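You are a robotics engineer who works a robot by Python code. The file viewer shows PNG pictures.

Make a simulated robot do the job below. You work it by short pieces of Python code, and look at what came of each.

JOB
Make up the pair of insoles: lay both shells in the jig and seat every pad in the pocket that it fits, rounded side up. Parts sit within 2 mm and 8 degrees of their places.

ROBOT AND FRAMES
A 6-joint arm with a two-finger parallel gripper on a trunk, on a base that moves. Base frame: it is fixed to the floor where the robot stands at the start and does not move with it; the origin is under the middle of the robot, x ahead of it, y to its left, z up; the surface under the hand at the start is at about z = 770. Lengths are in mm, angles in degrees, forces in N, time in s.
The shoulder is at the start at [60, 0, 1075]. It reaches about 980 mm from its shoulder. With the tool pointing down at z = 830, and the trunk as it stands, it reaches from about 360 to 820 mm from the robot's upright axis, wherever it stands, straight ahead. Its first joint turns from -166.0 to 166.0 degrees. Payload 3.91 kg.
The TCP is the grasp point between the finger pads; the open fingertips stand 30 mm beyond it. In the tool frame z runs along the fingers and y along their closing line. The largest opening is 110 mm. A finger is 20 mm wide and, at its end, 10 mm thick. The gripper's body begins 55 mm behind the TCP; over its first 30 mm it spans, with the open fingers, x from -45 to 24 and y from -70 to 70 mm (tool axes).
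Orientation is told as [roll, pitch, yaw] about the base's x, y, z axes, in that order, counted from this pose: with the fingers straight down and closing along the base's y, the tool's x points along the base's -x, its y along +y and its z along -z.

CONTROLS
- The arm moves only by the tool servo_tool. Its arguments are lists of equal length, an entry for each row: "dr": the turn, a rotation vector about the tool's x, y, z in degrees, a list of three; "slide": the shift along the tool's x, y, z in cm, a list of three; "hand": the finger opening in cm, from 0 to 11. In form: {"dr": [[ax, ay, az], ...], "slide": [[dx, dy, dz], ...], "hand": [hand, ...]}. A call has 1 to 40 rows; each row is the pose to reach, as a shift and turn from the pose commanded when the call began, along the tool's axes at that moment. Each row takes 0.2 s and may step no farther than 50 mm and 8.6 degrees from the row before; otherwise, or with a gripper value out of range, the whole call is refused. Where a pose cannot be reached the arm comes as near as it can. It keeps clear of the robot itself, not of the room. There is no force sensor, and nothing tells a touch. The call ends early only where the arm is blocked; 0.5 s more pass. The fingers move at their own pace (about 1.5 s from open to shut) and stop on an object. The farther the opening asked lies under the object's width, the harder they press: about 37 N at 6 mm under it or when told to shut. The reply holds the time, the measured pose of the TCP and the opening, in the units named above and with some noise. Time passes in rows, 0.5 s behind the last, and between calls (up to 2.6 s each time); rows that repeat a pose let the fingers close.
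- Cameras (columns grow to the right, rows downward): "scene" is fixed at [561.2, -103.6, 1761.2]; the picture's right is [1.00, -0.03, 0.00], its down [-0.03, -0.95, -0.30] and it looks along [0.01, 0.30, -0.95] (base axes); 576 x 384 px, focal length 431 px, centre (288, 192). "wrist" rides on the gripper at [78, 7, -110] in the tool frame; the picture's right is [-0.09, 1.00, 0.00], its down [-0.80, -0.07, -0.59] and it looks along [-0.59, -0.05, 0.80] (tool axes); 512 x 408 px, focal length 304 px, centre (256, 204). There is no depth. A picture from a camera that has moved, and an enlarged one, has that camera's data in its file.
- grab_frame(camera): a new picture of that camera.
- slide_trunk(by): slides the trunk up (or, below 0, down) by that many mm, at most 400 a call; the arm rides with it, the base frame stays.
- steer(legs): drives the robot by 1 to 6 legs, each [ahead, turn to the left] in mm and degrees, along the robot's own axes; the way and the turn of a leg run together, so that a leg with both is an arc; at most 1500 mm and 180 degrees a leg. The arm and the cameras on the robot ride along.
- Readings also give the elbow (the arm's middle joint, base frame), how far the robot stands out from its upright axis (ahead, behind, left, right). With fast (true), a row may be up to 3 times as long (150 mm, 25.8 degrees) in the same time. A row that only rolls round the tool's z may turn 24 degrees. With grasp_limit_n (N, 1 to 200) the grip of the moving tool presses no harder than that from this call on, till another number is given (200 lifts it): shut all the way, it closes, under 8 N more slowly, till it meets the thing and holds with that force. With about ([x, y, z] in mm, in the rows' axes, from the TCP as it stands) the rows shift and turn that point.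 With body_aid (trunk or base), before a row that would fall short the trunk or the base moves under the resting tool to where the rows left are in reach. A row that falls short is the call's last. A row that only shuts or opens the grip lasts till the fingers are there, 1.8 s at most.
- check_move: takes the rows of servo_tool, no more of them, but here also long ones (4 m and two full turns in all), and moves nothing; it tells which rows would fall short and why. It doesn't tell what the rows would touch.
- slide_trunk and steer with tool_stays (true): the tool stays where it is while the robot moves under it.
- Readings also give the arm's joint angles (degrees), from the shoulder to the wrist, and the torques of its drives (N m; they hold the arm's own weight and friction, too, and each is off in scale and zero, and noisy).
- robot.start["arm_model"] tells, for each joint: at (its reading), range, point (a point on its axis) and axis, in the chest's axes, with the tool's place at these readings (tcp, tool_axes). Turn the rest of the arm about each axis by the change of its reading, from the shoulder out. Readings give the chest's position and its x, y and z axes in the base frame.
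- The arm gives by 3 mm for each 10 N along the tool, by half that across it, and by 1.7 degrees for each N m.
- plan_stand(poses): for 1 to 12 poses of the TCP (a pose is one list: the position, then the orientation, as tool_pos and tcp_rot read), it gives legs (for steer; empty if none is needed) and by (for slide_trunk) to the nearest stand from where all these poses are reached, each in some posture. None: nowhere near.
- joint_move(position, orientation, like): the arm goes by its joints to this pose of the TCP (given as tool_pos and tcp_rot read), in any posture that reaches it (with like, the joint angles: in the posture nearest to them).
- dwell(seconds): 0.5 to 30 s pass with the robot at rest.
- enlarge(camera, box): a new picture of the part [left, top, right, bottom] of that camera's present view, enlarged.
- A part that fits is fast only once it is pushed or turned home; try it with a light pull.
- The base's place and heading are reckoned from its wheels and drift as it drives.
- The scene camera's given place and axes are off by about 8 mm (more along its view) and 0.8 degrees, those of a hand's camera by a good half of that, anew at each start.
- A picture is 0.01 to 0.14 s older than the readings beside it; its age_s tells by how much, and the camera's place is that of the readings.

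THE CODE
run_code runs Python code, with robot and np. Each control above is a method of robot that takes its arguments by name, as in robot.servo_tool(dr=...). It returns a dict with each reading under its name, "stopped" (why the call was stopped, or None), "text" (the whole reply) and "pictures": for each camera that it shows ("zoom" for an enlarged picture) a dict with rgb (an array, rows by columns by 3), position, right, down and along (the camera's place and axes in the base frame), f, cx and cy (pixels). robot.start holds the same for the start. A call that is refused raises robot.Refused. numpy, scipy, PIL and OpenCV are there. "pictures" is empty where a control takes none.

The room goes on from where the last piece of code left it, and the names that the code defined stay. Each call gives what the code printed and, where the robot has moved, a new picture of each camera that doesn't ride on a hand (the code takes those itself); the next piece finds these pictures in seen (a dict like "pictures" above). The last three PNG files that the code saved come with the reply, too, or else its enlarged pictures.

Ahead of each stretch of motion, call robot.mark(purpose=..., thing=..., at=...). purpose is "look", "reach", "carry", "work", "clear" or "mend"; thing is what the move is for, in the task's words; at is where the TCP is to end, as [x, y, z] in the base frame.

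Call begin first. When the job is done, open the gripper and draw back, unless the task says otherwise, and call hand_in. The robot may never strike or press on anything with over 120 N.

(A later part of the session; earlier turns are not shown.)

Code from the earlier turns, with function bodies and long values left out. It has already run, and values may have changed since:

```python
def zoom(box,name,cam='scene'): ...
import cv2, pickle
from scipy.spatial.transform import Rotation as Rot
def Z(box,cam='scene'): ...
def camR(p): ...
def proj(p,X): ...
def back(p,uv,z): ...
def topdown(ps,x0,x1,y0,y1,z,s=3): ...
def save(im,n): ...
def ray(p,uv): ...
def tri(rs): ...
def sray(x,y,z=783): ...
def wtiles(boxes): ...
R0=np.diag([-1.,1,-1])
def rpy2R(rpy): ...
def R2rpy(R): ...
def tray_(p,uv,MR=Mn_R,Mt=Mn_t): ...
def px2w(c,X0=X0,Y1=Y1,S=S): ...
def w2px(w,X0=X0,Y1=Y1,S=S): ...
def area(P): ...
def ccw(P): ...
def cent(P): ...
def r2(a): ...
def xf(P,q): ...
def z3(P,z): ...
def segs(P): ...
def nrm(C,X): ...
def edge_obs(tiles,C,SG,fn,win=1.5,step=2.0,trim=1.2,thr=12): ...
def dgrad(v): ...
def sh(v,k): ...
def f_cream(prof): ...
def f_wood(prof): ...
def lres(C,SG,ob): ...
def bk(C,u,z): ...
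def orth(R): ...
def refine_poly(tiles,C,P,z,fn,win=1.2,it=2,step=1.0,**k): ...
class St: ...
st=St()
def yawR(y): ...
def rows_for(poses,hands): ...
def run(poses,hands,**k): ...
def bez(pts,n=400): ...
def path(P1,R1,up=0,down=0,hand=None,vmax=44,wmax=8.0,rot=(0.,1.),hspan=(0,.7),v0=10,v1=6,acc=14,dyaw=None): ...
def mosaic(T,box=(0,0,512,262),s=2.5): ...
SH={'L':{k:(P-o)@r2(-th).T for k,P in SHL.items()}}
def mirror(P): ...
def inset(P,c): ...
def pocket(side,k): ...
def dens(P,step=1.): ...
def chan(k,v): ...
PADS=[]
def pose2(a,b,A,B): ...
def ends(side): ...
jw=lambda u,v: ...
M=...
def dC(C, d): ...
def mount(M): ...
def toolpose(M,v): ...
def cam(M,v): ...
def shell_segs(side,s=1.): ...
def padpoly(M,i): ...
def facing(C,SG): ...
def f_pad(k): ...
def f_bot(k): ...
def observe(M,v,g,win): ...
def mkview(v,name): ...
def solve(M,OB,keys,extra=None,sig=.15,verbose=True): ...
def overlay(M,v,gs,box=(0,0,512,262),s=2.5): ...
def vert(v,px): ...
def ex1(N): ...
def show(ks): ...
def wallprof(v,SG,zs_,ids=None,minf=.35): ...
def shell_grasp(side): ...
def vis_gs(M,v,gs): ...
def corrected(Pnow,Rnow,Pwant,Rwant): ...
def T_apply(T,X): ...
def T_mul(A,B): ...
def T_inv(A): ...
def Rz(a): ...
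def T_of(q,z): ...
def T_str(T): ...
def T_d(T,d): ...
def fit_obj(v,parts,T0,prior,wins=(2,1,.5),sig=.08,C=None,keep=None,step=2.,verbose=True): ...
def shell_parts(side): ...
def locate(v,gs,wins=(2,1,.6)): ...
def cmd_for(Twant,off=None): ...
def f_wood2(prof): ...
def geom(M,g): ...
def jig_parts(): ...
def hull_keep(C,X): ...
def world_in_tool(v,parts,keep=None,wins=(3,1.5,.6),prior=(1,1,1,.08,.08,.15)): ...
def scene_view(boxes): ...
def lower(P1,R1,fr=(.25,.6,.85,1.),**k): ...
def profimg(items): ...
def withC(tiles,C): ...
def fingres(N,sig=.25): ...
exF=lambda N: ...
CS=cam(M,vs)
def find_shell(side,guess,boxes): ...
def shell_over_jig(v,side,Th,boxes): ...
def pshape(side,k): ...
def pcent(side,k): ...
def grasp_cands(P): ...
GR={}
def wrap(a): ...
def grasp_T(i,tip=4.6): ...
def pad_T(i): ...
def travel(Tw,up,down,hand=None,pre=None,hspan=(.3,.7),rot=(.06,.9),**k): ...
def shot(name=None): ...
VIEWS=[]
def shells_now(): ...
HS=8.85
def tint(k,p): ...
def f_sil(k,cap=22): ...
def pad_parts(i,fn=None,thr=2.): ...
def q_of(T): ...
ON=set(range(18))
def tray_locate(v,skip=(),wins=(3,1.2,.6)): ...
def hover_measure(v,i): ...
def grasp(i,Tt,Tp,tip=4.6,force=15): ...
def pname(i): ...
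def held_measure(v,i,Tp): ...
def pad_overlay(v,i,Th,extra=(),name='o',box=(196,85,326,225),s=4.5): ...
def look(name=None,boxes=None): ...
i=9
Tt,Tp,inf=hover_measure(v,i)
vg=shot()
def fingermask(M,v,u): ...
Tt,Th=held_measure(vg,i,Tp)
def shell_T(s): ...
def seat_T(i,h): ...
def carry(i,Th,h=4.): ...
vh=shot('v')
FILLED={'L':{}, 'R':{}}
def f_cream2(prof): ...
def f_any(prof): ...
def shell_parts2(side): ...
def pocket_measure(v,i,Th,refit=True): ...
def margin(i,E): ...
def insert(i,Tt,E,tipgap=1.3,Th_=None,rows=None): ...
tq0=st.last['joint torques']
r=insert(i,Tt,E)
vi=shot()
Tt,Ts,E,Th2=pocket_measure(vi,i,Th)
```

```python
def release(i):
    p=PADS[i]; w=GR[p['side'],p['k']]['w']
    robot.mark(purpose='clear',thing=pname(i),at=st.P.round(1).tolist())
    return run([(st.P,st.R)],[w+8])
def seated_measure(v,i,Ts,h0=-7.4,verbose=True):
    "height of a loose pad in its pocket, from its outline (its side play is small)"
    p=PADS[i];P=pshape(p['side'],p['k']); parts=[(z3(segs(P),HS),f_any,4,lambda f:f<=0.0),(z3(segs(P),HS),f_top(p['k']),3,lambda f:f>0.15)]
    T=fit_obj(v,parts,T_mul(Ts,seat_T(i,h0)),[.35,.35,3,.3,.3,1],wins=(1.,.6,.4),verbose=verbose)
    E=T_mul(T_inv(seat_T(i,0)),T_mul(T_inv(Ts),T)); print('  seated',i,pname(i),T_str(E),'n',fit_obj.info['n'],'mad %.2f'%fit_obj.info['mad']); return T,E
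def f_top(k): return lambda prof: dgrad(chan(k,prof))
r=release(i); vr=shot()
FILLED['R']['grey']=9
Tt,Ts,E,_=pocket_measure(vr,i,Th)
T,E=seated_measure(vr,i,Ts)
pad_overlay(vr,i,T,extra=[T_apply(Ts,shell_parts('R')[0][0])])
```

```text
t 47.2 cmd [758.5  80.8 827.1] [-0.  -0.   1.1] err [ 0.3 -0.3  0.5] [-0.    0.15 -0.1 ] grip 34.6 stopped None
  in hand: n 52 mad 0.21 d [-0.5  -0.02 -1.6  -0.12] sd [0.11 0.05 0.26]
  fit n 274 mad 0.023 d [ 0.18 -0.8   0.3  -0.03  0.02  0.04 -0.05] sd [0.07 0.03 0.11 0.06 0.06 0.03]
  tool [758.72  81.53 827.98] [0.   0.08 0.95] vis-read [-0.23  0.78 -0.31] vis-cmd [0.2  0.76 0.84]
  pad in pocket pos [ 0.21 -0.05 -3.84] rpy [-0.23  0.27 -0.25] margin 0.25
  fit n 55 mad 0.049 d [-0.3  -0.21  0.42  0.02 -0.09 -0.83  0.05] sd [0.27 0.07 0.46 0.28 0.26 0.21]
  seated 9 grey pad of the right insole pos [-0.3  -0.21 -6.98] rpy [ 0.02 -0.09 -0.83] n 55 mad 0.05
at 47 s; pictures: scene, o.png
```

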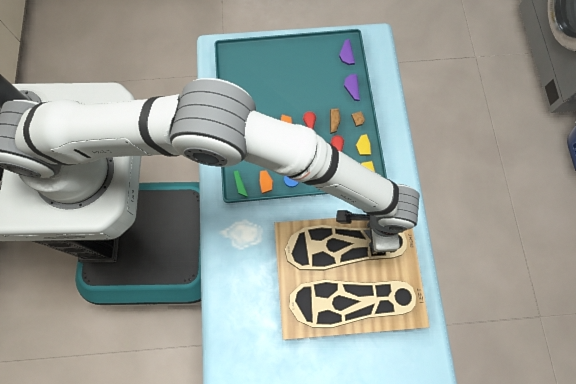

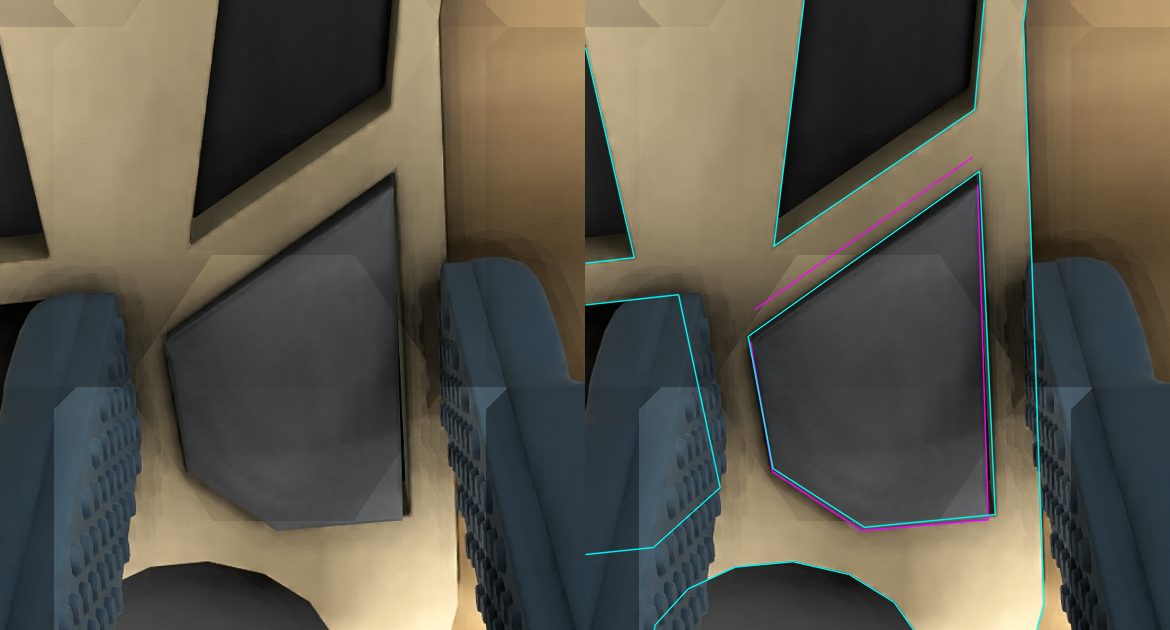

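```python
class Halt(Exception): pass
def need(c,msg):
    if not c: raise Halt(msg)
cy=St()
def scene_check(js):
    "are the pads still where they were? (only those the arm does not hide)"
    sv=scene_view([[x,y,x+96,y+64] for y in (100,140) for x in (215,295)]+[[310,30,406,110]]); N=dict(M); out={}
    for j in js:
        ob=observe(M,sv,('ptop',j),1.2); 
        if PADS[j]['k']=='red': continue
        out[j]=(len(ob[0]),round(float(np.median(np.abs(lres(CS,geom(M,('ptop',j)),ob)))),2) if len(ob[0]) else None)
    return out
def step_reach(i):
    p=PADS[i]; Tw=T_mul(pad_T(i),grasp_T(i,tip=21+(3 if p['k'] in('red','arch') else 0)))
    robot.mark(purpose='reach',thing=pname(i),at=(Tw[1]-[0,0,16]).round(1).tolist())
    st.off=(Rot.from_rotvec([0,0,0.05],degrees=True).as_matrix(),np.array([0,.6,.5]))
    po,hs=travel(Tw,42,42,hand=GR[p['side'],p['k']]['w']+12,hspan=(.25,.7)); r=run(po,hs); need(r['stopped'] is None,'stopped')
    cy.v=v=shot('v'); cy.Tt,cy.Tp,inf=hover_measure(v,i)
    need(inf['n']>25 and inf['mad']<.13 and np.linalg.norm(cy.Tp[1]-pad_T(i)[1])<2,'pad not where expected')
    M['p%d'%i]=q_of(cy.Tp)
def step_grasp(i,tip=4.5):
    p=PADS[i];w=GR[p['side'],p['k']]['w']
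    r=grasp(i,cy.Tt,cy.Tp,tip); cy.vg=v=shot(); cy.Tt,cy.Th=held_measure(v,i,cy.Tp); pad_overlay(v,i,cy.Th,name='held')
    t=T_apply(T_inv(cy.Th),np.array([0,0,30.]))[2]
    need(w-3<r['grip_width']<w+1,'grip width %.1f for %.1f'%(r['grip_width'],w)); need(3<t<6.6,'grip height')
def step_carry(i):
    st.off=(Rot.from_rotvec([0,.05,0],degrees=True).as_matrix(),np.array([-.1,.5,.5]))
    r=carry(i,cy.Th); need(r['stopped'] is None,'stopped'); step_look(i)
    need(cy.E[1][2]>1.8 and np.linalg.norm(cy.E[1][:2])<3.5,'hover offset')
def step_look(i,name='over'):
    cy.v=v=shot(); cy.Tt,cy.Ts,cy.E,cy.Th2=pocket_measure(v,i,cy.Th); inf=fit_obj.info
    pad_overlay(v,i,cy.Th,extra=[T_apply(cy.Ts,shell_parts(PADS[i]['side'])[0][0])],name=name)
    need(inf['n']>60 and inf['mad']<.1,'shell fit')
    if name=='over': need(np.linalg.norm(cy.Th2[1]-cy.Th[1])<.3,'pad shifted in hand')
def step_insert(i,tipgap=1.3):
    tq=st.last['joint torques']; r=insert(i,cy.Tt,cy.E,tipgap,cy.Th); print('  torque change',(np.array(r['joint torques'])-tq).round(1)); step_look(i,'in')
    need(cy.E[1][2]<-1.2 and margin(i,cy.E)>-.25,'not in')
def step_release(i):
    p=PADS[i]; r=release(i); cy.v=v=shot(); FILLED[p['side']][p['k']]=i
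    o=np.r_[pcent(p['side'],p['k']),0]; parts=[(a[0]-o,)+a[1:] for a in shell_parts2(p['side'])]
    Ts=T_mul(fit_obj(v,parts,T_mul(cy.Ts,(np.eye(3),o)),[1.5,1.5,1.5,.1,.1,.5],wins=(1.5,.5),verbose=False),(np.eye(3),-o))
    T,E=seated_measure(v,i,Ts,verbose=False); pad_overlay(v,i,T,extra=[T_apply(Ts,shell_parts(p['side'])[0][0])],name='seated')
    need(E[1][2]<-6,'may sit high')
def cycle(i,tipgap=1.3,tip=4.5,start=0):
    try:
        for f in [lambda:step_reach(i),lambda:step_grasp(i,tip),lambda:step_carry(i),lambda:step_insert(i,tipgap),lambda:step_release(i)][start:]: f()
        print('DONE',pname(i))
    except Halt as e: print('HALT',e)
cycle(15)
```

```text
t 50.5 cmd [639.2 228.1 827.7] [ 0.   0.  85.1] err [-0.7  0.3  0.7] [0.02 0.2  0.17] grip 38.7 stopped None
  fit n 289 mad 0.065 d [ 0.09 -0.44 -0.15 -0.04 -0.04  0.09  0.1 ] sd [0.04 0.05 0.04 0.05 0.02 0.02]
  tool [638.7  228.43 828.41] [1.300e-01 3.000e-02 8.519e+01] vis-read [-0.08  0.44  0.15  0.04  0.04 -0.09] vis-cmd [-0.54  0.32  0.74] [-0.02  0.13  0.06]
  fit n 57 mad 0.024 d [-0.06 -0.05  0.   -0.    0.   -0.07  0.03] sd [0.06 0.04 0.01 0.01 0.01 0.2 ]
  pad moved [ 0.04 -0.07 -0.07] free z 0.26 0.67
t 52.6 cmd [639.8 228.3 810.9] [ 0.   0.  85.1] err [ 0.9 -0.8 -0.1] [0.02 0.2  0.07] grip 25.7 stopped None
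  fit n 194 mad 0.044 d [ 1.   -0.42 -0.76 -0.03 -0.02  0.07  0.11] sd [0.05 0.05 0.04 0.05 0.03 0.03]
  tool [639.57 228.31 811.51] [ 1.800e-01 -4.000e-02  8.511e+01] vis-read [-1.    0.42  0.76  0.03  0.02 -0.07] vis-cmd [-0.25 -0.02  0.58] [ 0.06  0.18 -0.02]
  fit n 34 mad 0.069 d [ 0.66 -0.12  0.    0.   -0.    0.25  0.09] sd [0.07 0.08 0.01 0.01 0.01 0.27]
  free z 1.14 0.63 tip in pad [-7.43  1.55  4.34]
t 56.1 cmd [764.1 -77.9 834.2] [-0.  -0.   3.8] err [-0.6 -0.5 -0. ] [ 0.12 -0.24 -0.18] grip 25.7 stopped None
  in hand: n 34 mad 0.06 d [-0.08  0.03 -0.01  0.07] sd [0.07 0.08 0.27]
  fit n 285 mad 0.04 d [ 0.1  -0.07 -0.22  0.01  0.   -0.02 -0.05] sd [0.07 0.03 0.1  0.06 0.06 0.03]
  tool [763.66 -78.11 835.03] [ 0.06 -0.35  3.72] vis-read [-0.11  0.08  0.22] vis-cmd [-0.41 -0.22  0.79]
  pad in pocket pos [-0.14 -0.67  4.33] rpy [-0.12 -0.31 -0.06] margin -0.18
t 57.0 cmd [764.2 -77.2 826.9] [-0.  -0.   3.8] err [1.  0.3 0.7] [ 0.12 -0.24 -0.18] grip 25.7 stopped None
  torque change [ 0.   0.3 -0.1 -0.5 -0.1 -0.   0. ]
  in hand: n 35 mad 0.09 d [-0.11  0.08 -0.31  0.08] sd [0.08 0.08 0.32]
  fit n 262 mad 0.039 d [ 0.85  0.25 -0.67  0.    0.02 -0.05 -0.05] sd [0.08 0.04 0.12 0.07 0.06 0.04]
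  tool [764.52 -76.86 828.64] [ 0.01 -0.28  3.76] vis-read [-0.85 -0.29  0.67] vis-cmd [0.34 0.36 1.77]
  pad in pocket pos [ 0.74  0.51 -2.07] rpy [-0.17 -0.25 -0.02] margin -0.38
HALT not in
at 57 s; pictures: scene, held.png, over.png, in.png
```

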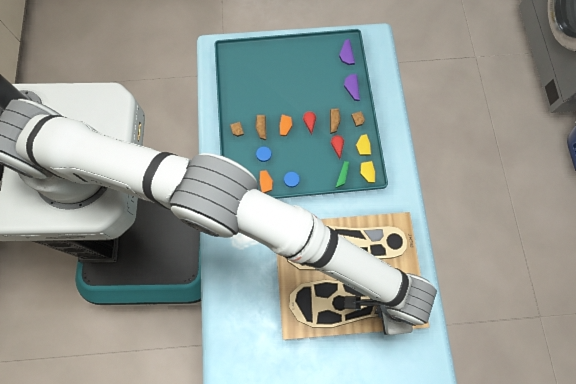

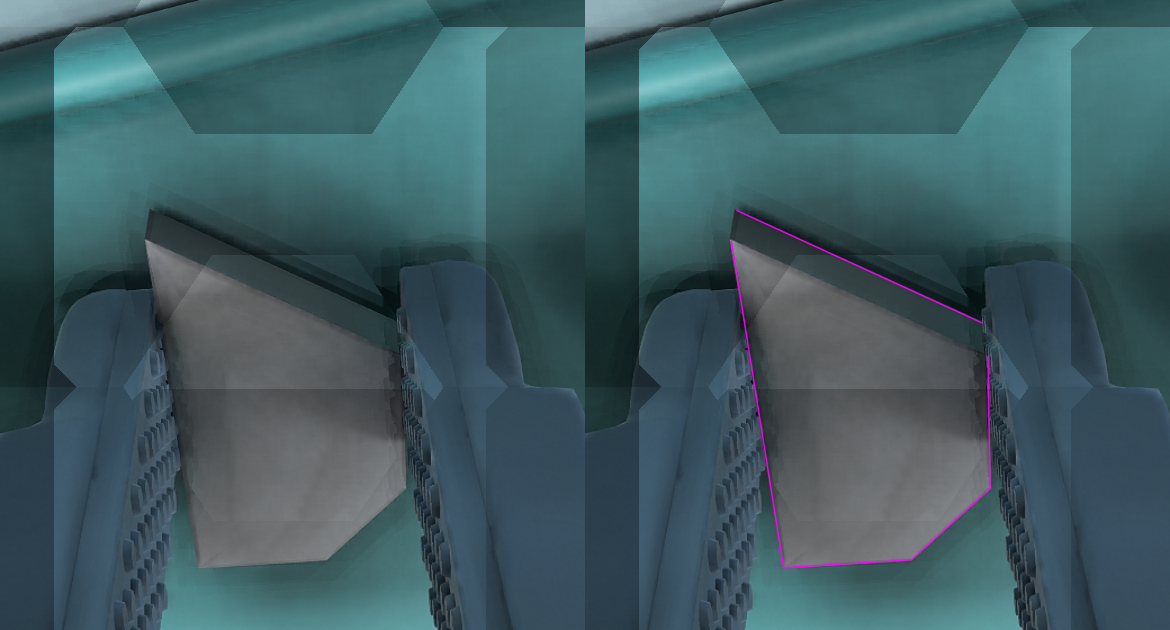

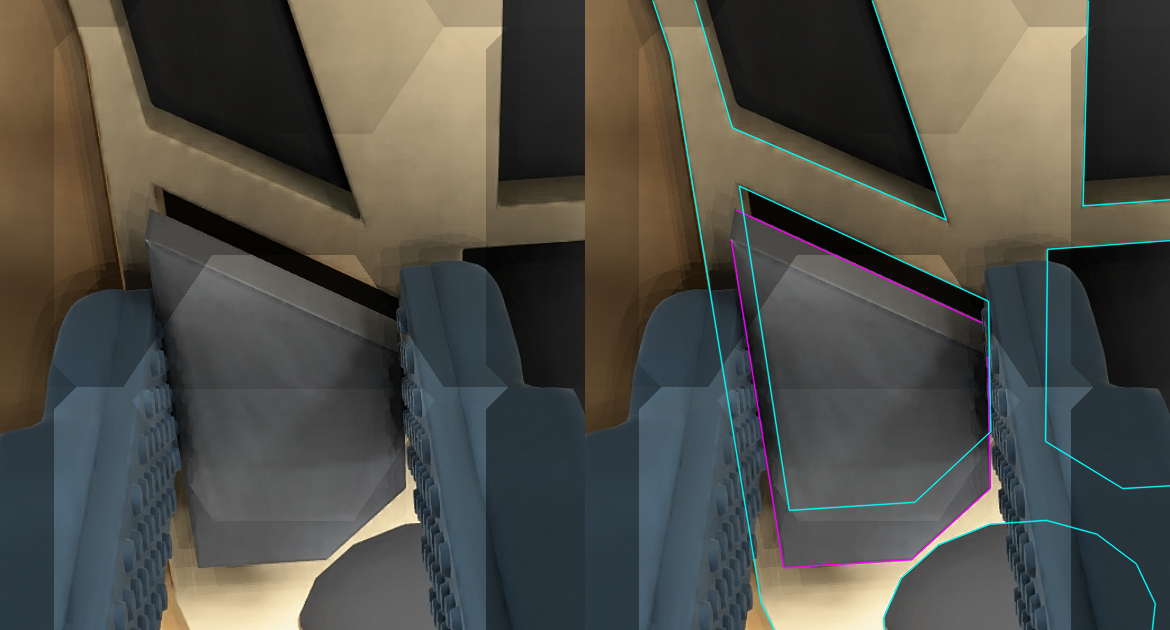

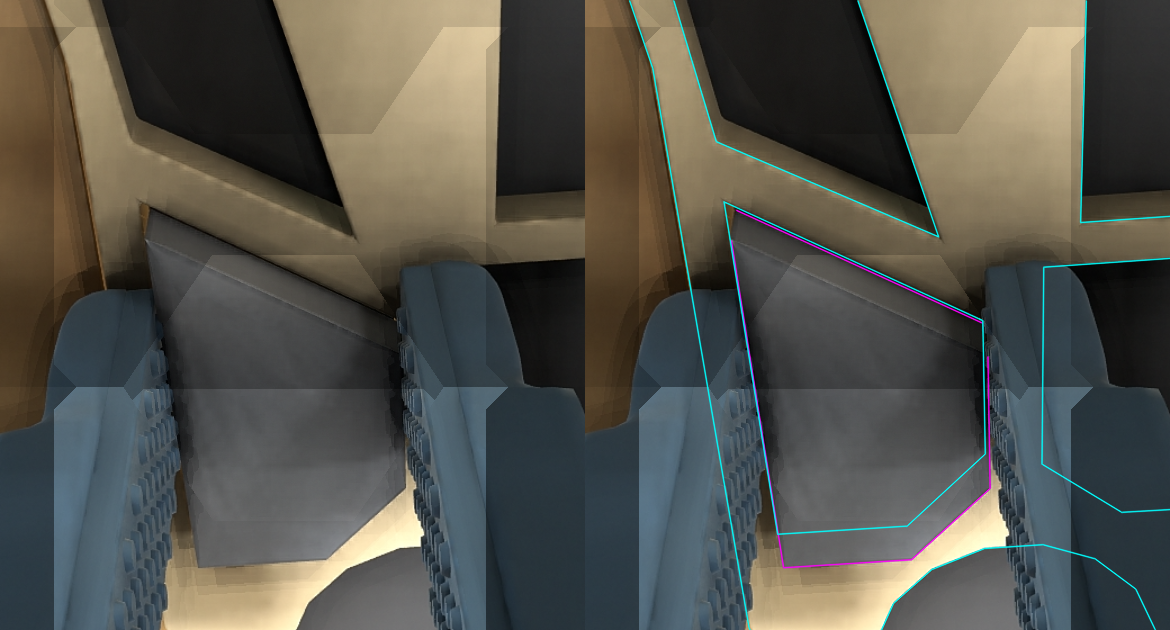

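```python
def freez(v,i,Th_,fn=f_any,thr=4,pr=(1,1,2,.01,.01,2)):
    T=fit_obj(v,pad_parts(i,fn,thr),Th_,list(pr),wins=(.8,.5),verbose=False,step=1.,sig=.04); inf=fit_obj.info
    print('  n',inf['n'],'mad %.3f'%inf['mad'],'d',inf['d'].round(2),'sd',inf['sd'].round(2)); return T
print([v_['name'] for v_ in VIEWS])
print('first'); freez(vh,9,Th); freez(vg,9,Th); freez(vg,9,Th,f_sil('grey'),2)
print('second'); T=freez(VIEWS[-2],15,cy.Th); freez(cy.vg,15,cy.Th); freez(cy.vg,15,cy.Th,f_sil('grey'),2)
freez(VIEWS[-2],15,cy.Th,pr=(1,1,2,3,3,2))
E=T_mul(T_inv(seat_T(15,0)),T_mul(T_inv(cy.Ts),T)); print(T_str(E),margin(15,E))
```

```text
['v14', 'v15', 'v16', 'v17', 'v18', 'v19', 'v20', 'v21', 'v22']
first
  n 56 mad 0.009 d [-0.08  0.04  0.12 -0.    0.    0.02  0.01] sd [0.3  0.06 0.5  0.01 0.01 0.13 0.06]
  n 60 mad 0.006 d [-0.07  0.02  0.1  -0.    0.    0.01  0.  ] sd [0.3  0.05 0.5  0.01 0.01 0.13 0.06]
  n 60 mad 0.009 d [-0.26  0.05  0.43  0.    0.    0.06  0.01] sd [0.3  0.05 0.5  0.01 0.01 0.13 0.06]
second
  n 66 mad 0.015 d [-0.59  0.01  0.83 -0.   -0.    0.04  0.02] sd [0.31 0.03 0.5  0.01 0.01 0.11 0.05]
  n 67 mad 0.012 d [-0.56  0.01  0.85 -0.    0.    0.11  0.02] sd [0.31 0.03 0.5  0.01 0.01 0.1  0.05]
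  n 66 mad 0.012 d [-0.64 -0.01  1.02  0.    0.    0.09  0.03] sd [0.31 0.03 0.5  0.01 0.01 0.1  0.05]
  n 66 mad 0.013 d [-0.6  -0.01  0.85 -0.37  0.08 -0.07  0.02] sd [0.39 0.05 0.62 0.46 0.57 0.18 0.05]
pos [ 0.15  0.53 -1.24] rpy [-0.17 -0.25  0.01] -0.02596945628501957
at 57 s; pictures: none, as the robot has not moved
```

```python
def fit_obj(v,parts,T0,prior,wins=(2,1,.5),sig=.08,C=None,keep=None,step=2.,verbose=True,bias=(0,.06)):
    C=C or mount(M); d=np.zeros(7); d[6]=bias[0]; d0=d.copy()
    for win in wins:
        T=T_d(T0,d); obs=[]
        for SG,fn,thr,ff in parts:
            W=T_apply(T,SG); ob=edge_obs(v['tiles'],C,W,fn,win,step=step,thr=thr)
            if len(ob[0])==0: obs.append(ob); continue
            m=np.ones(len(ob[0]),bool)
            if v['kind']!='scene': m&=~fingermask(M,v,ob[1])
            if ff: m&=ff(facing((None,T_apply(T_inv(T),C[1])),SG)[ob[0]])
            if keep: m&=keep(ob[1])
            obs.append(tuple(a[m] for a in ob))
        def res(d): return np.concatenate([lres(C,T_apply(T_d(T0,d),p[0]),ob)-d[6] for p,ob in zip(parts,obs) if len(ob[0])]+[np.zeros(0)])
        pw=1/np.r_[prior,bias[1]]**2
        for it in range(10):
            r=res(d);J=np.stack([(res(d+np.eye(7)[j]*1e-4)-r)/1e-4 for j in range(7)],1); sg=max(sig,win*.3*(it<4)); w=1/(1+(r/(2*sg))**2)/(3*sig)**2
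            H=J.T@(J*w[:,None])+np.diag(pw); d=d-np.linalg.solve(H,J.T@(w*r)+pw*(d-d0))
    r=res(d); sdv=np.sqrt(np.diag(np.linalg.inv(H))); mad=1.48*np.median(np.abs(r)) if len(r) else 9.
    if verbose: print('  fit n',len(r),'mad %.3f'%mad,'d',d.round(2),'sd',sdv[:6].round(2))
    fit_obj.info=dict(n=len(r),mad=mad,d=d,sd=sdv,obs=obs)
    return T_d(T0,d)
def held_measure(v,i,Tp):
    Tt=tray_locate(v,skip=[i])
    Th=fit_obj(v,pad_parts(i),T_mul(T_inv(Tt),Tp),[2,2,.01,.01,.01,4],wins=(2.5,1),verbose=False)
    Th=fit_obj(v,pad_parts(i),Th,[2,2,.8,.01,.01,3],wins=(.8,.5),step=1.,sig=.03,bias=(.03,.025))
    print('  tip in pad',T_apply(T_inv(Th),np.array([0,0,30.])).round(2),'pad moved',T_str(T_mul(T_inv(Tp),T_mul(Tt,Th))))
    return Tt,Th
def pocket_measure(v,i,Th,refit=True):
    side=PADS[i]['side']; P=pshape(side,PADS[i]['k']); Tr=(v['Rm'],v['Pm'])
    Th2=fit_obj(v,pad_parts(i,f_any,4),Th,[1,1,.6,.01,.01,2],wins=(.8,.5),step=1.,sig=.03,bias=(.015,.02),verbose=False); inf=fit_obj.info
    print('  in hand: n',inf['n'],'mad %.3f'%inf['mad'],'d',inf['d'][[0,1,2,5,6]].round(2),'sd',inf['sd'][[0,1,2,5]].round(2))
    keep=hull_keep(mount(M),T_apply(Th,np.r_[z3(P,0),z3(P,HS)]))
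    o=np.r_[pcent(side,PADS[i]['k']),0]; parts=[(p[0]-o,)+p[1:] for p in shell_parts2(side)]
    Ts=fit_obj(v,parts,T_mul(T_mul(T_inv(Tr),shell_T(side)),(np.eye(3),o)),[1.5,1.5,1.5,.07,.07,.5],wins=(3,1.2,.5),keep=keep,bias=(-.05,.03)); Ts=T_mul(Ts,(np.eye(3),-o))
    Tt=T_mul(shell_T(side),T_inv(Ts))
    print('  tool',Tt[1].round(2),R2rpy(Tt[0]).round(2),'vis-read',(Tt[1]-v['Pm']).round(2),'vis-cmd',(Tt[1]-v['Pc']).round(2))
    E=T_mul(T_inv(seat_T(i,0)),T_mul(T_inv(Ts),Th)); print('  pad in pocket',T_str(E),'margin %.2f'%margin(i,E))
    return Tt,Ts,E,Th2
def step_look(i,name='over'):
    cy.v=v=shot(); cy.Tt,cy.Ts,cy.E,cy.Th2=pocket_measure(v,i,cy.Th); inf=fit_obj.info
    pad_overlay(v,i,cy.Th,extra=[T_apply(cy.Ts,shell_parts(PADS[i]['side'])[0][0])],name=name)
    need(inf['n']>60 and inf['mad']<.1,'shell fit')
    if name=='over':
        need(np.linalg.norm(cy.Th2[1]-cy.Th[1])<.6,'pad shifted in hand')
        cy.Th=(orth(cy.Th[0]+cy.Th2[0]),(cy.Th[1]+cy.Th2[1])/2); cy.E=T_mul(T_inv(seat_T(i,0)),T_mul(T_inv(cy.Ts),cy.Th))
cy.Th=T; cy.E=E; i=15
def nudge(i,dz):
    d=-shell_T(PADS[i]['side'])[0]@np.r_[cy.E[1][:2],0]+[0,0,dz]
    robot.mark(purpose='carry',thing=pname(i),at=(cy.Tt[1]+d).round(1).tolist())
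    return run([(st.P+d,st.R)],[st.hand])
r=nudge(i,-1.0); print(r['joint torques']); step_look(i,'in')
if cy.E[1][2]<-1.8: cycle(i,start=4)
```

```text
t 57.5 cmd [764.1 -77.8 825.9] [-0.  -0.   3.8] err [0.1 0.5 0.5] [ 0.12 -0.24 -0.18] grip 25.7 stopped None
[-0.42, -30.07, 0.26, -7.83, 0.06, 0.05, -0.07]
  in hand: n 67 mad 0.037 d [ 0.83 -0.19 -0.91  0.17  0.01] sd [0.13 0.02 0.21 0.08]
  fit n 258 mad 0.031 d [ 0.49 -0.52 -0.77  0.01  0.02  0.04 -0.05] sd [0.07 0.04 0.11 0.06 0.06 0.04]
  tool [764.08 -77.   827.15] [-0.04 -0.33  3.68] vis-read [-0.53  0.51  0.77] vis-cmd [0.03 0.75 1.28]
  pad in pocket pos [-0.27  0.37 -2.72] rpy [-0.22 -0.29 -0.06] margin 0.06
t 58.2 cmd [764.1 -77.8 825.9] [-0.  -0.   3.8] err [0.4 0.3 0.4] [0.1  0.06 0.02] grip 35.0 stopped None
  seated 15 grey pad of the left insole pos [-0.32  0.15 -6.86] rpy [-0.04 -0.2   0.07] n 54 mad 0.05
DONE grey pad of the left insole
at 58 s; pictures: scene, in.png, seated.png
```

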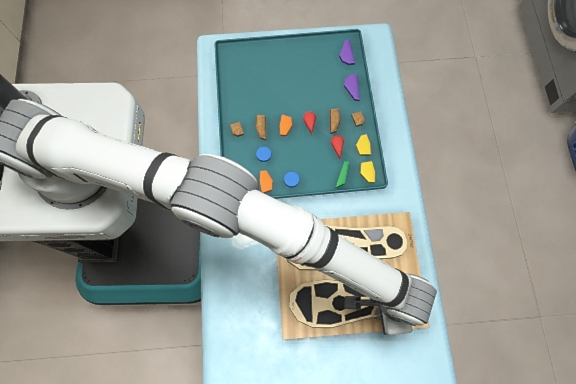

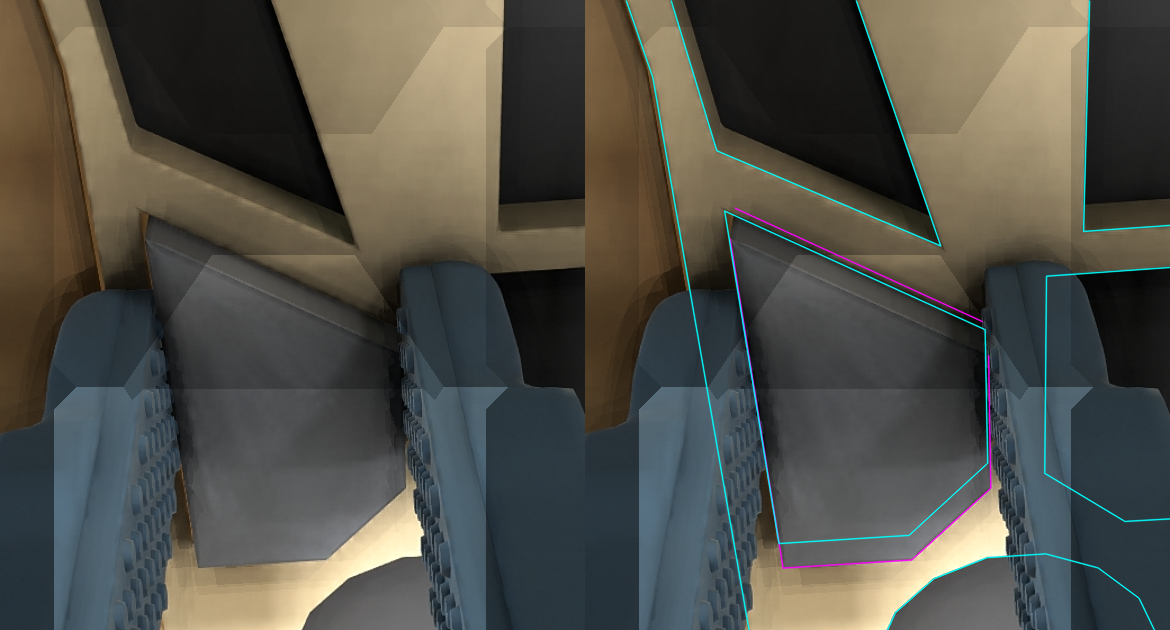

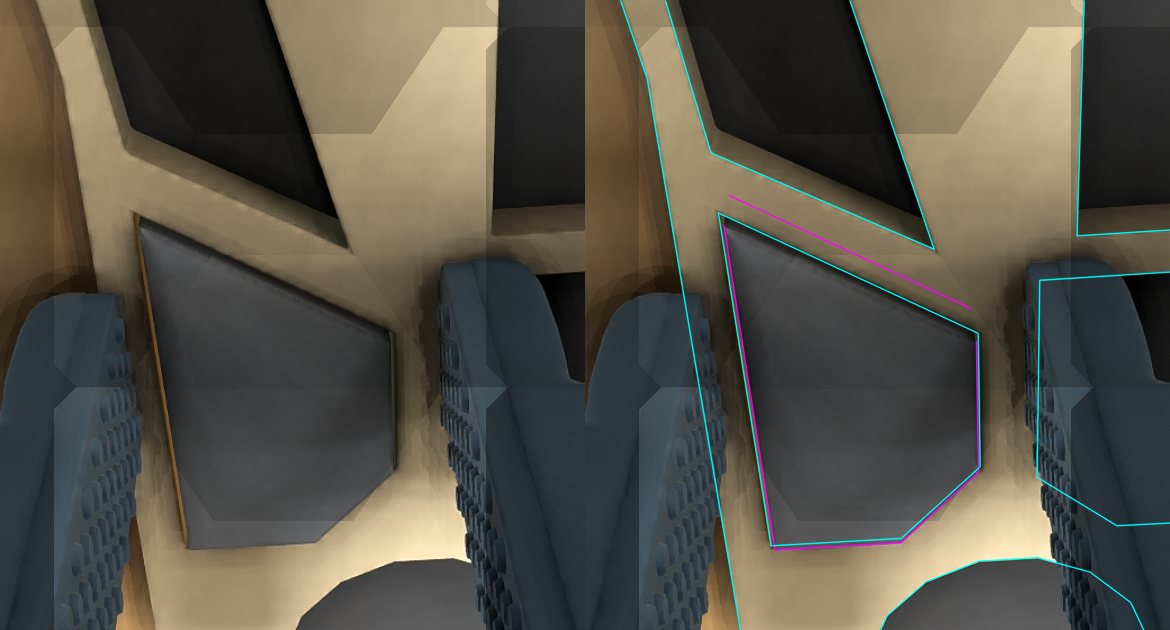

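```python
PADS[1]['flip']=180
def step_insert(i,tipgap=.7):
    tq=st.last['joint torques']; r=insert(i,cy.Tt,cy.E,tipgap,cy.Th); print('  torque change',(np.array(r['joint torques'])-tq).round(1)); step_look(i,'in')
    need(cy.E[1][2]<-1.5 and margin(i,cy.E)>-.3,'not in')
cycle(0,tipgap=.7,tip=4.8)
```

```text
t 62.8 cmd [735.  578.3 827.7] [  0.    0.  -83.1] err [ 1.1  1.5 -0.6] [-0.11  0.09  0.29] grip 48.9 stopped None
  fit n 103 mad 0.023 d [ 1.09  1.09 -0.13  0.01 -0.   -0.06  0.05] sd [0.06 0.12 0.2  0.06 0.06 0.06]
  tool [734.32 578.26 827.77] [-1.600e-01 -8.000e-02 -8.272e+01] vis-read [-1.09 -1.09  0.13 -0.01  0.    0.06] vis-cmd [-0.73 -0.01  0.1 ] [-0.1   0.15  0.37]
  fit n 91 mad 0.020 d [ 0.    0.    0.   -0.    0.   -0.02  0.04] sd [0.03 0.06 0.01 0.01 0.01 0.09]
  pad moved [ 0.    0.   -0.02] free z 0.24 0.38
t 65.1 cmd [735.8 578.9 811.9] [  0.    0.  -83.1] err [-0.8 -1.5 -1.7] [-0.12  0.19 -0.11] grip 35.4 stopped None
  no references
  fit n 140 mad 0.018 d [-0.01 -0.36 -0.68  0.    0.   -0.01  0.03] sd [0.01 0.06 0.12 0.01 0.01 0.03]
  tip in pad [-3.82 -4.73  3.93] pad moved pos [-0.2   1.76 -0.68] rpy [ 0.    0.   -0.08]
t 68.9 cmd [589.6  46.5 833.8] [  0.   -0.  -84.5] err [-0.6 -1.  -1.7] [-0.21  0.13  0.11] grip 35.4 stopped None
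  in hand: n 140 mad 0.076 d [ 0.12  0.22  0.06 -0.43  0.03] sd [0.01 0.07 0.13 0.03]
  fit n 386 mad 0.030 d [-0.22  0.61 -0.95 -0.03  0.02 -0.04 -0.07] sd [0.03 0.04 0.1  0.05 0.05 0.03]
  tool [588.84  45.65 833.43] [ -0.1   -0.09 -84.32] vis-read [ 0.24 -0.63  0.94] vis-cmd [-0.77 -0.85 -0.38]
  pad in pocket pos [-0.8  -1.36  3.11] rpy [-0.07 -0.14  0.19] margin -1.07
t 70.0 cmd [590.3  47.8 827.5] [  0.   -0.  -84.5] err [-0.5 -2.9  1.3] [-0.21  0.13  0.11] grip 35.4 stopped None
  torque change [ 0.5  0.9  0.2 -0.2  0.1  0.1 -0. ]
  in hand: n 134 mad 0.051 d [-0.01  0.59  0.66 -0.13  0.03] sd [0.02 0.06 0.11 0.04]
  fit n 379 mad 0.030 d [ 0.64 -0.84 -0.32 -0.02  0.05 -0.02 -0.07] sd [0.04 0.04 0.09 0.05 0.05 0.03]
  tool [589.21  46.88 828.7 ] [-3.000e-02 -1.000e-01 -8.433e+01] vis-read [-0.71  0.79  0.32] vis-cmd [-1.09 -0.9   1.23]
  pad in pocket pos [-0.28 -0.04 -1.59] rpy [-0.08 -0.2  -0.03] margin 0.22
t 70.6 cmd [590.3  47.8 827.5] [  0.   -0.  -84.5] err [-0.3 -3.   1. ] [-0.21  0.13  0.11] grip 44.6 stopped None
  seated 0 purple pad of the right insole pos [-0.31 -0.15 -6.77] rpy [0.02 0.02 0.32] n 67 mad 0.03
DONE purple pad of the right insole
at 71 s; pictures: scene, over.png, in.png, seated.png
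```

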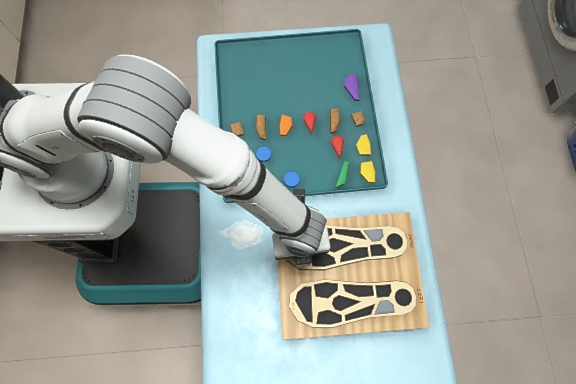

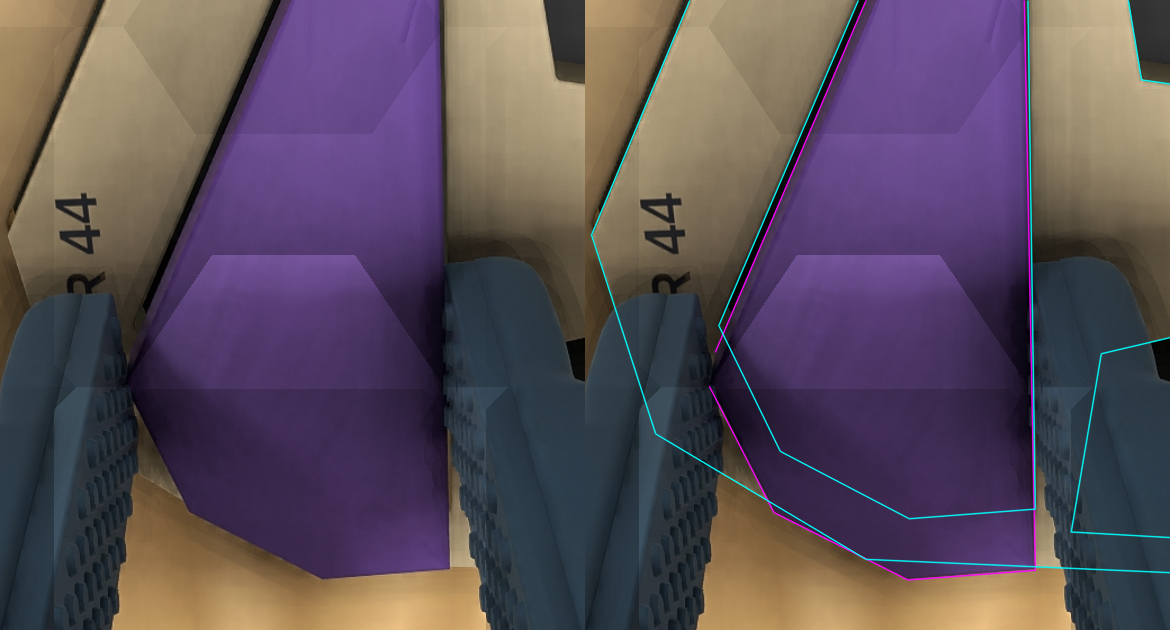

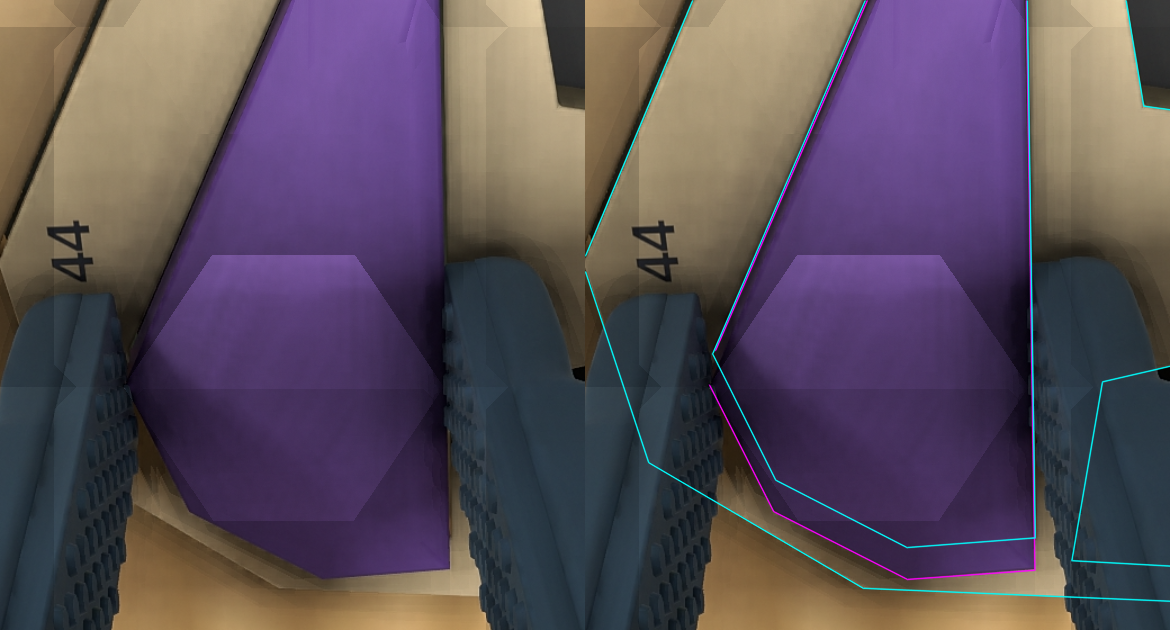

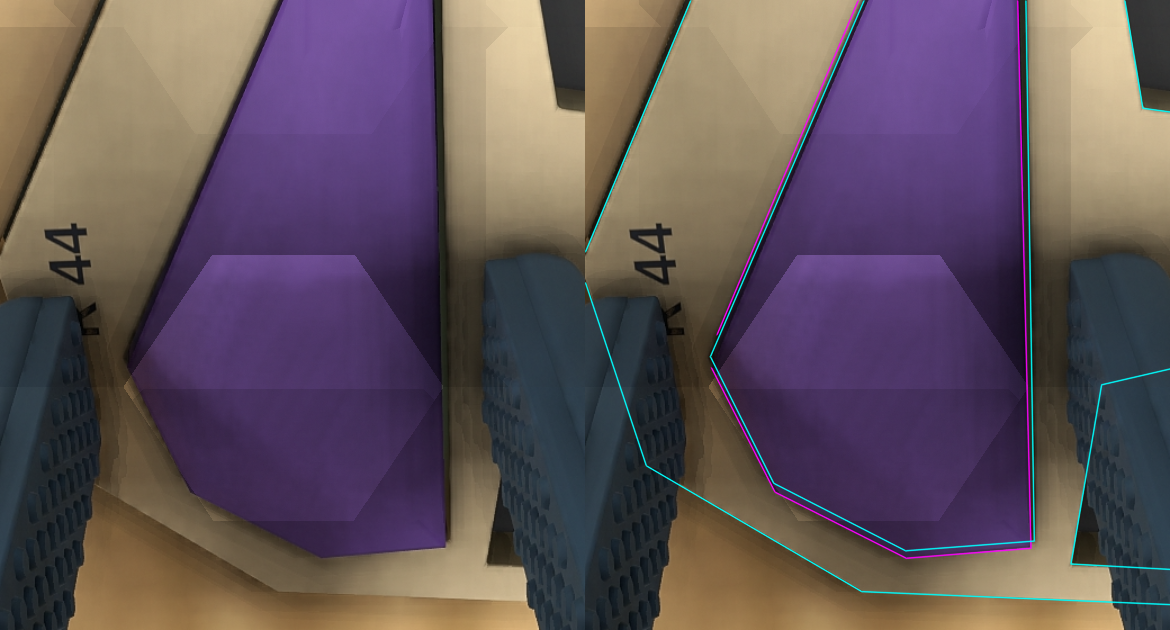

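```python
def insert(i,Tt,E,tipgap=1.3,Th_=None):
    tip=T_apply(T_inv(Th_),np.array([0,0,30.]))[2]; h=tipgap-tip
    side=PADS[i]['side']; Sg=T_mul(shell_T(side),seat_T(i,0)); Tp=T_mul(Sg,E)
    dy=-Rot.from_matrix(E[0]).as_euler('xyz',degrees=True)[2]
    ext=np.linalg.norm(pshape(side,PADS[i]['k']),axis=1).max()
    if abs(np.radians(dy))*ext<.15: dy=0.
    R1=Rz(dy)@st.R; goal=T_apply(Sg,np.array([0,0,h])); G=goal-Rz(dy)@(Tp[1]-Tt[1]); P1=st.P+(G-Tt[1])
    P1[2]=G[2]-(.4*(Tt[1][2]-st.P[2])+1.0)
    z0=st.P[2]; zs_=[z0-max(0,E[1][2]-3.0),z0-max(0,E[1][2]-1.5),(z0-E[1][2]+P1[2])/2,P1[2]]
    robot.mark(purpose='carry',thing=pname(i),at=G.round(1).tolist())
    return run([(np.r_[P1[:2],z],R1) for z in zs_],[st.hand]*len(zs_))
_pm=pocket_measure
def step_look(i,name='over'):
    cy.v=v=shot(); cy.Tt,cy.Ts,cy.E,cy.Th2=pocket_measure(v,i,cy.Th); inf=fit_obj.info
    pad_overlay(v,i,cy.Th,extra=[T_apply(cy.Ts,shell_parts(PADS[i]['side'])[0][0])],name=name)
    need(inf['n']>60 and inf['mad']<.1,'shell fit')
    if name=='over':
        T=fit_obj(v,pad_parts(i,f_any,4),cy.Th,[1,1,.01,.01,.01,2],wins=(.6,.4),step=1.,sig=.03,bias=(.015,.02),verbose=False); d=fit_obj.info['d']
        print('  slip',d[[0,1,5]].round(2),'mad %.3f'%fit_obj.info['mad']); need(np.linalg.norm(d[:2])<.35 and abs(d[5])<.7,'pad shifted in hand')
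def pad_overlay(v,i,Th,extra=(),name='o',box=(196,45,326,235),s=3.2):
    gs=[]
    for SG,_,_,ff in pad_parts(i): gs.append(T_apply(Th,SG[ff(facing((None,T_apply(T_inv(Th),mount(M)[1])),SG))]))
    im=mosaic(v['tiles'],box,s); raw=im.copy()
    if name=='seated': gs=gs[:1]
    for SG,col in [(g_,(255,0,255)) for g_ in gs]+[(e,(0,255,255)) for e in extra]:
        u,d=nrm(mount(M),SG);q=((u*303.85+[256,204]-box[:2])*s-.5)*16
        for (a,b),dd in zip(q,d):
            if dd.min()>20 and np.abs(np.r_[a,b]).max()<2e5: cv2.line(im,tuple(int(x) for x in a),tuple(int(x) for x in b),col,1,cv2.LINE_AA,4)
    cy.ims.append(raw if name=='seated' else im); cy.raw=raw; save(np.hstack(cy.ims[-4:]),'steps')
def cycle(i,tipgap=1.2,tip=5.,start=0):
    cy.ims=[]
    try:
        for f in [lambda:step_reach(i),lambda:step_grasp(i,tip),lambda:step_carry(i),lambda:step_insert(i,tipgap),lambda:step_release(i)][start:]: f()
        print('DONE',pname(i))
    except Halt as e: print('HALT',e)
cycle(1)
```

```text
t 74.0 cmd [741.4 482.8 827.7] [  0.    0.  -89.3] err [ 0.6 -1.  -2.8] [-0.1   0.2  -0.07] grip 48.5 stopped None
  fit n 91 mad 0.029 d [ 0.91  0.08  0.57 -0.   -0.   -0.01  0.03] sd [0.05 0.18 0.38 0.06 0.06 0.07]
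  tool [741.08 481.7  824.97] [-2.400e-01 -7.000e-02 -8.939e+01] vis-read [-0.91 -0.08 -0.57  0.    0.    0.01] vis-cmd [-0.3  -1.12 -2.69] [-0.07  0.24 -0.06]
  fit n 91 mad 0.028 d [ 0.    0.    0.   -0.    0.   -0.01  0.03] sd [0.03 0.06 0.01 0.01 0.01 0.09]
  pad moved [ 0.    0.   -0.01] free z 0.11 0.41
t 76.4 cmd [741.7 484.5 814.9] [  0.    0.  -89.3] err [-1.6  0.2 -1.5] [-0.1   0.2  -0.07] grip 35.4 stopped None
  no references
  fit n 140 mad 0.022 d [-0.01 -0.05 -0.1  -0.   -0.   -0.    0.04] sd [0.01 0.07 0.14 0.01 0.01 0.03]
  tip in pad [-3.9   2.79  6.49] pad moved pos [-0.56  1.   -0.1 ] rpy [-0.   -0.    0.03]
t 80.3 cmd [594.1 -61.2 836.4] [  0.    0.  -90.4] err [-3.3 -2.2  0.5] [ 0.1   0.05 -0.13] grip 35.4 stopped None
  in hand: n 141 mad 0.019 d [-0.01 -0.14 -0.37 -0.04  0.02] sd [0.01 0.06 0.12 0.03]
  fit n 425 mad 0.025 d [-0.33 -0.42  0.01  0.    0.04 -0.28 -0.07] sd [0.03 0.04 0.09 0.05 0.05 0.03]
  tool [591.71 -62.68 836.9 ] [ 4.000e-02  1.500e-01 -9.017e+01] vis-read [ 0.28  0.4  -0.01] vis-cmd [-2.41 -1.51  0.52]
  pad in pocket pos [-2.36 -1.79  4.02] rpy [ 0.22 -0.27  0.2 ] margin -2.45
  slip [ 0.01  0.05 -0.02] mad 0.022
t 81.4 cmd [596.4 -59.3 826.4] [  0.    0.  -90.6] err [-1.7 -0.5 -0.3] [ 0.1   0.15 -0.03] grip 35.4 stopped None
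  torque change [-0.5  0.6 -0.  -0.2 -0.   0.1 -0. ]
  in hand: n 111 mad 0.053 d [ 0.1   0.12  0.49 -0.25  0.02] sd [0.02 0.11 0.18 0.04]
  fit n 371 mad 0.030 d [ 1.2   0.44 -1.01 -0.03  0.04 -0.37 -0.06] sd [0.04 0.05 0.09 0.05 0.05 0.04]
  tool [594.18 -60.32 827.25] [-5.000e-02  1.300e-01 -9.017e+01] vis-read [-1.22 -0.53  1.01] vis-cmd [-2.22 -1.06  0.87]
  pad in pocket pos [ 0.16  0.44 -5.63] rpy [ 0.2  -0.18  0.21] margin 0.01
t 82.3 cmd [596.4 -59.3 826.4] [  0.    0.  -90.6] err [-1.2 -0.4 -0.3] [0.1  0.15 0.07] grip 44.6 stopped None
  seated 1 purple pad of the left insole pos [ 0.4   0.31 -7.21] rpy [-0.02  0.02  0.01] n 90 mad 0.03
DONE purple pad of the left insole
at 82 s; pictures: scene, v.png, steps.png
```

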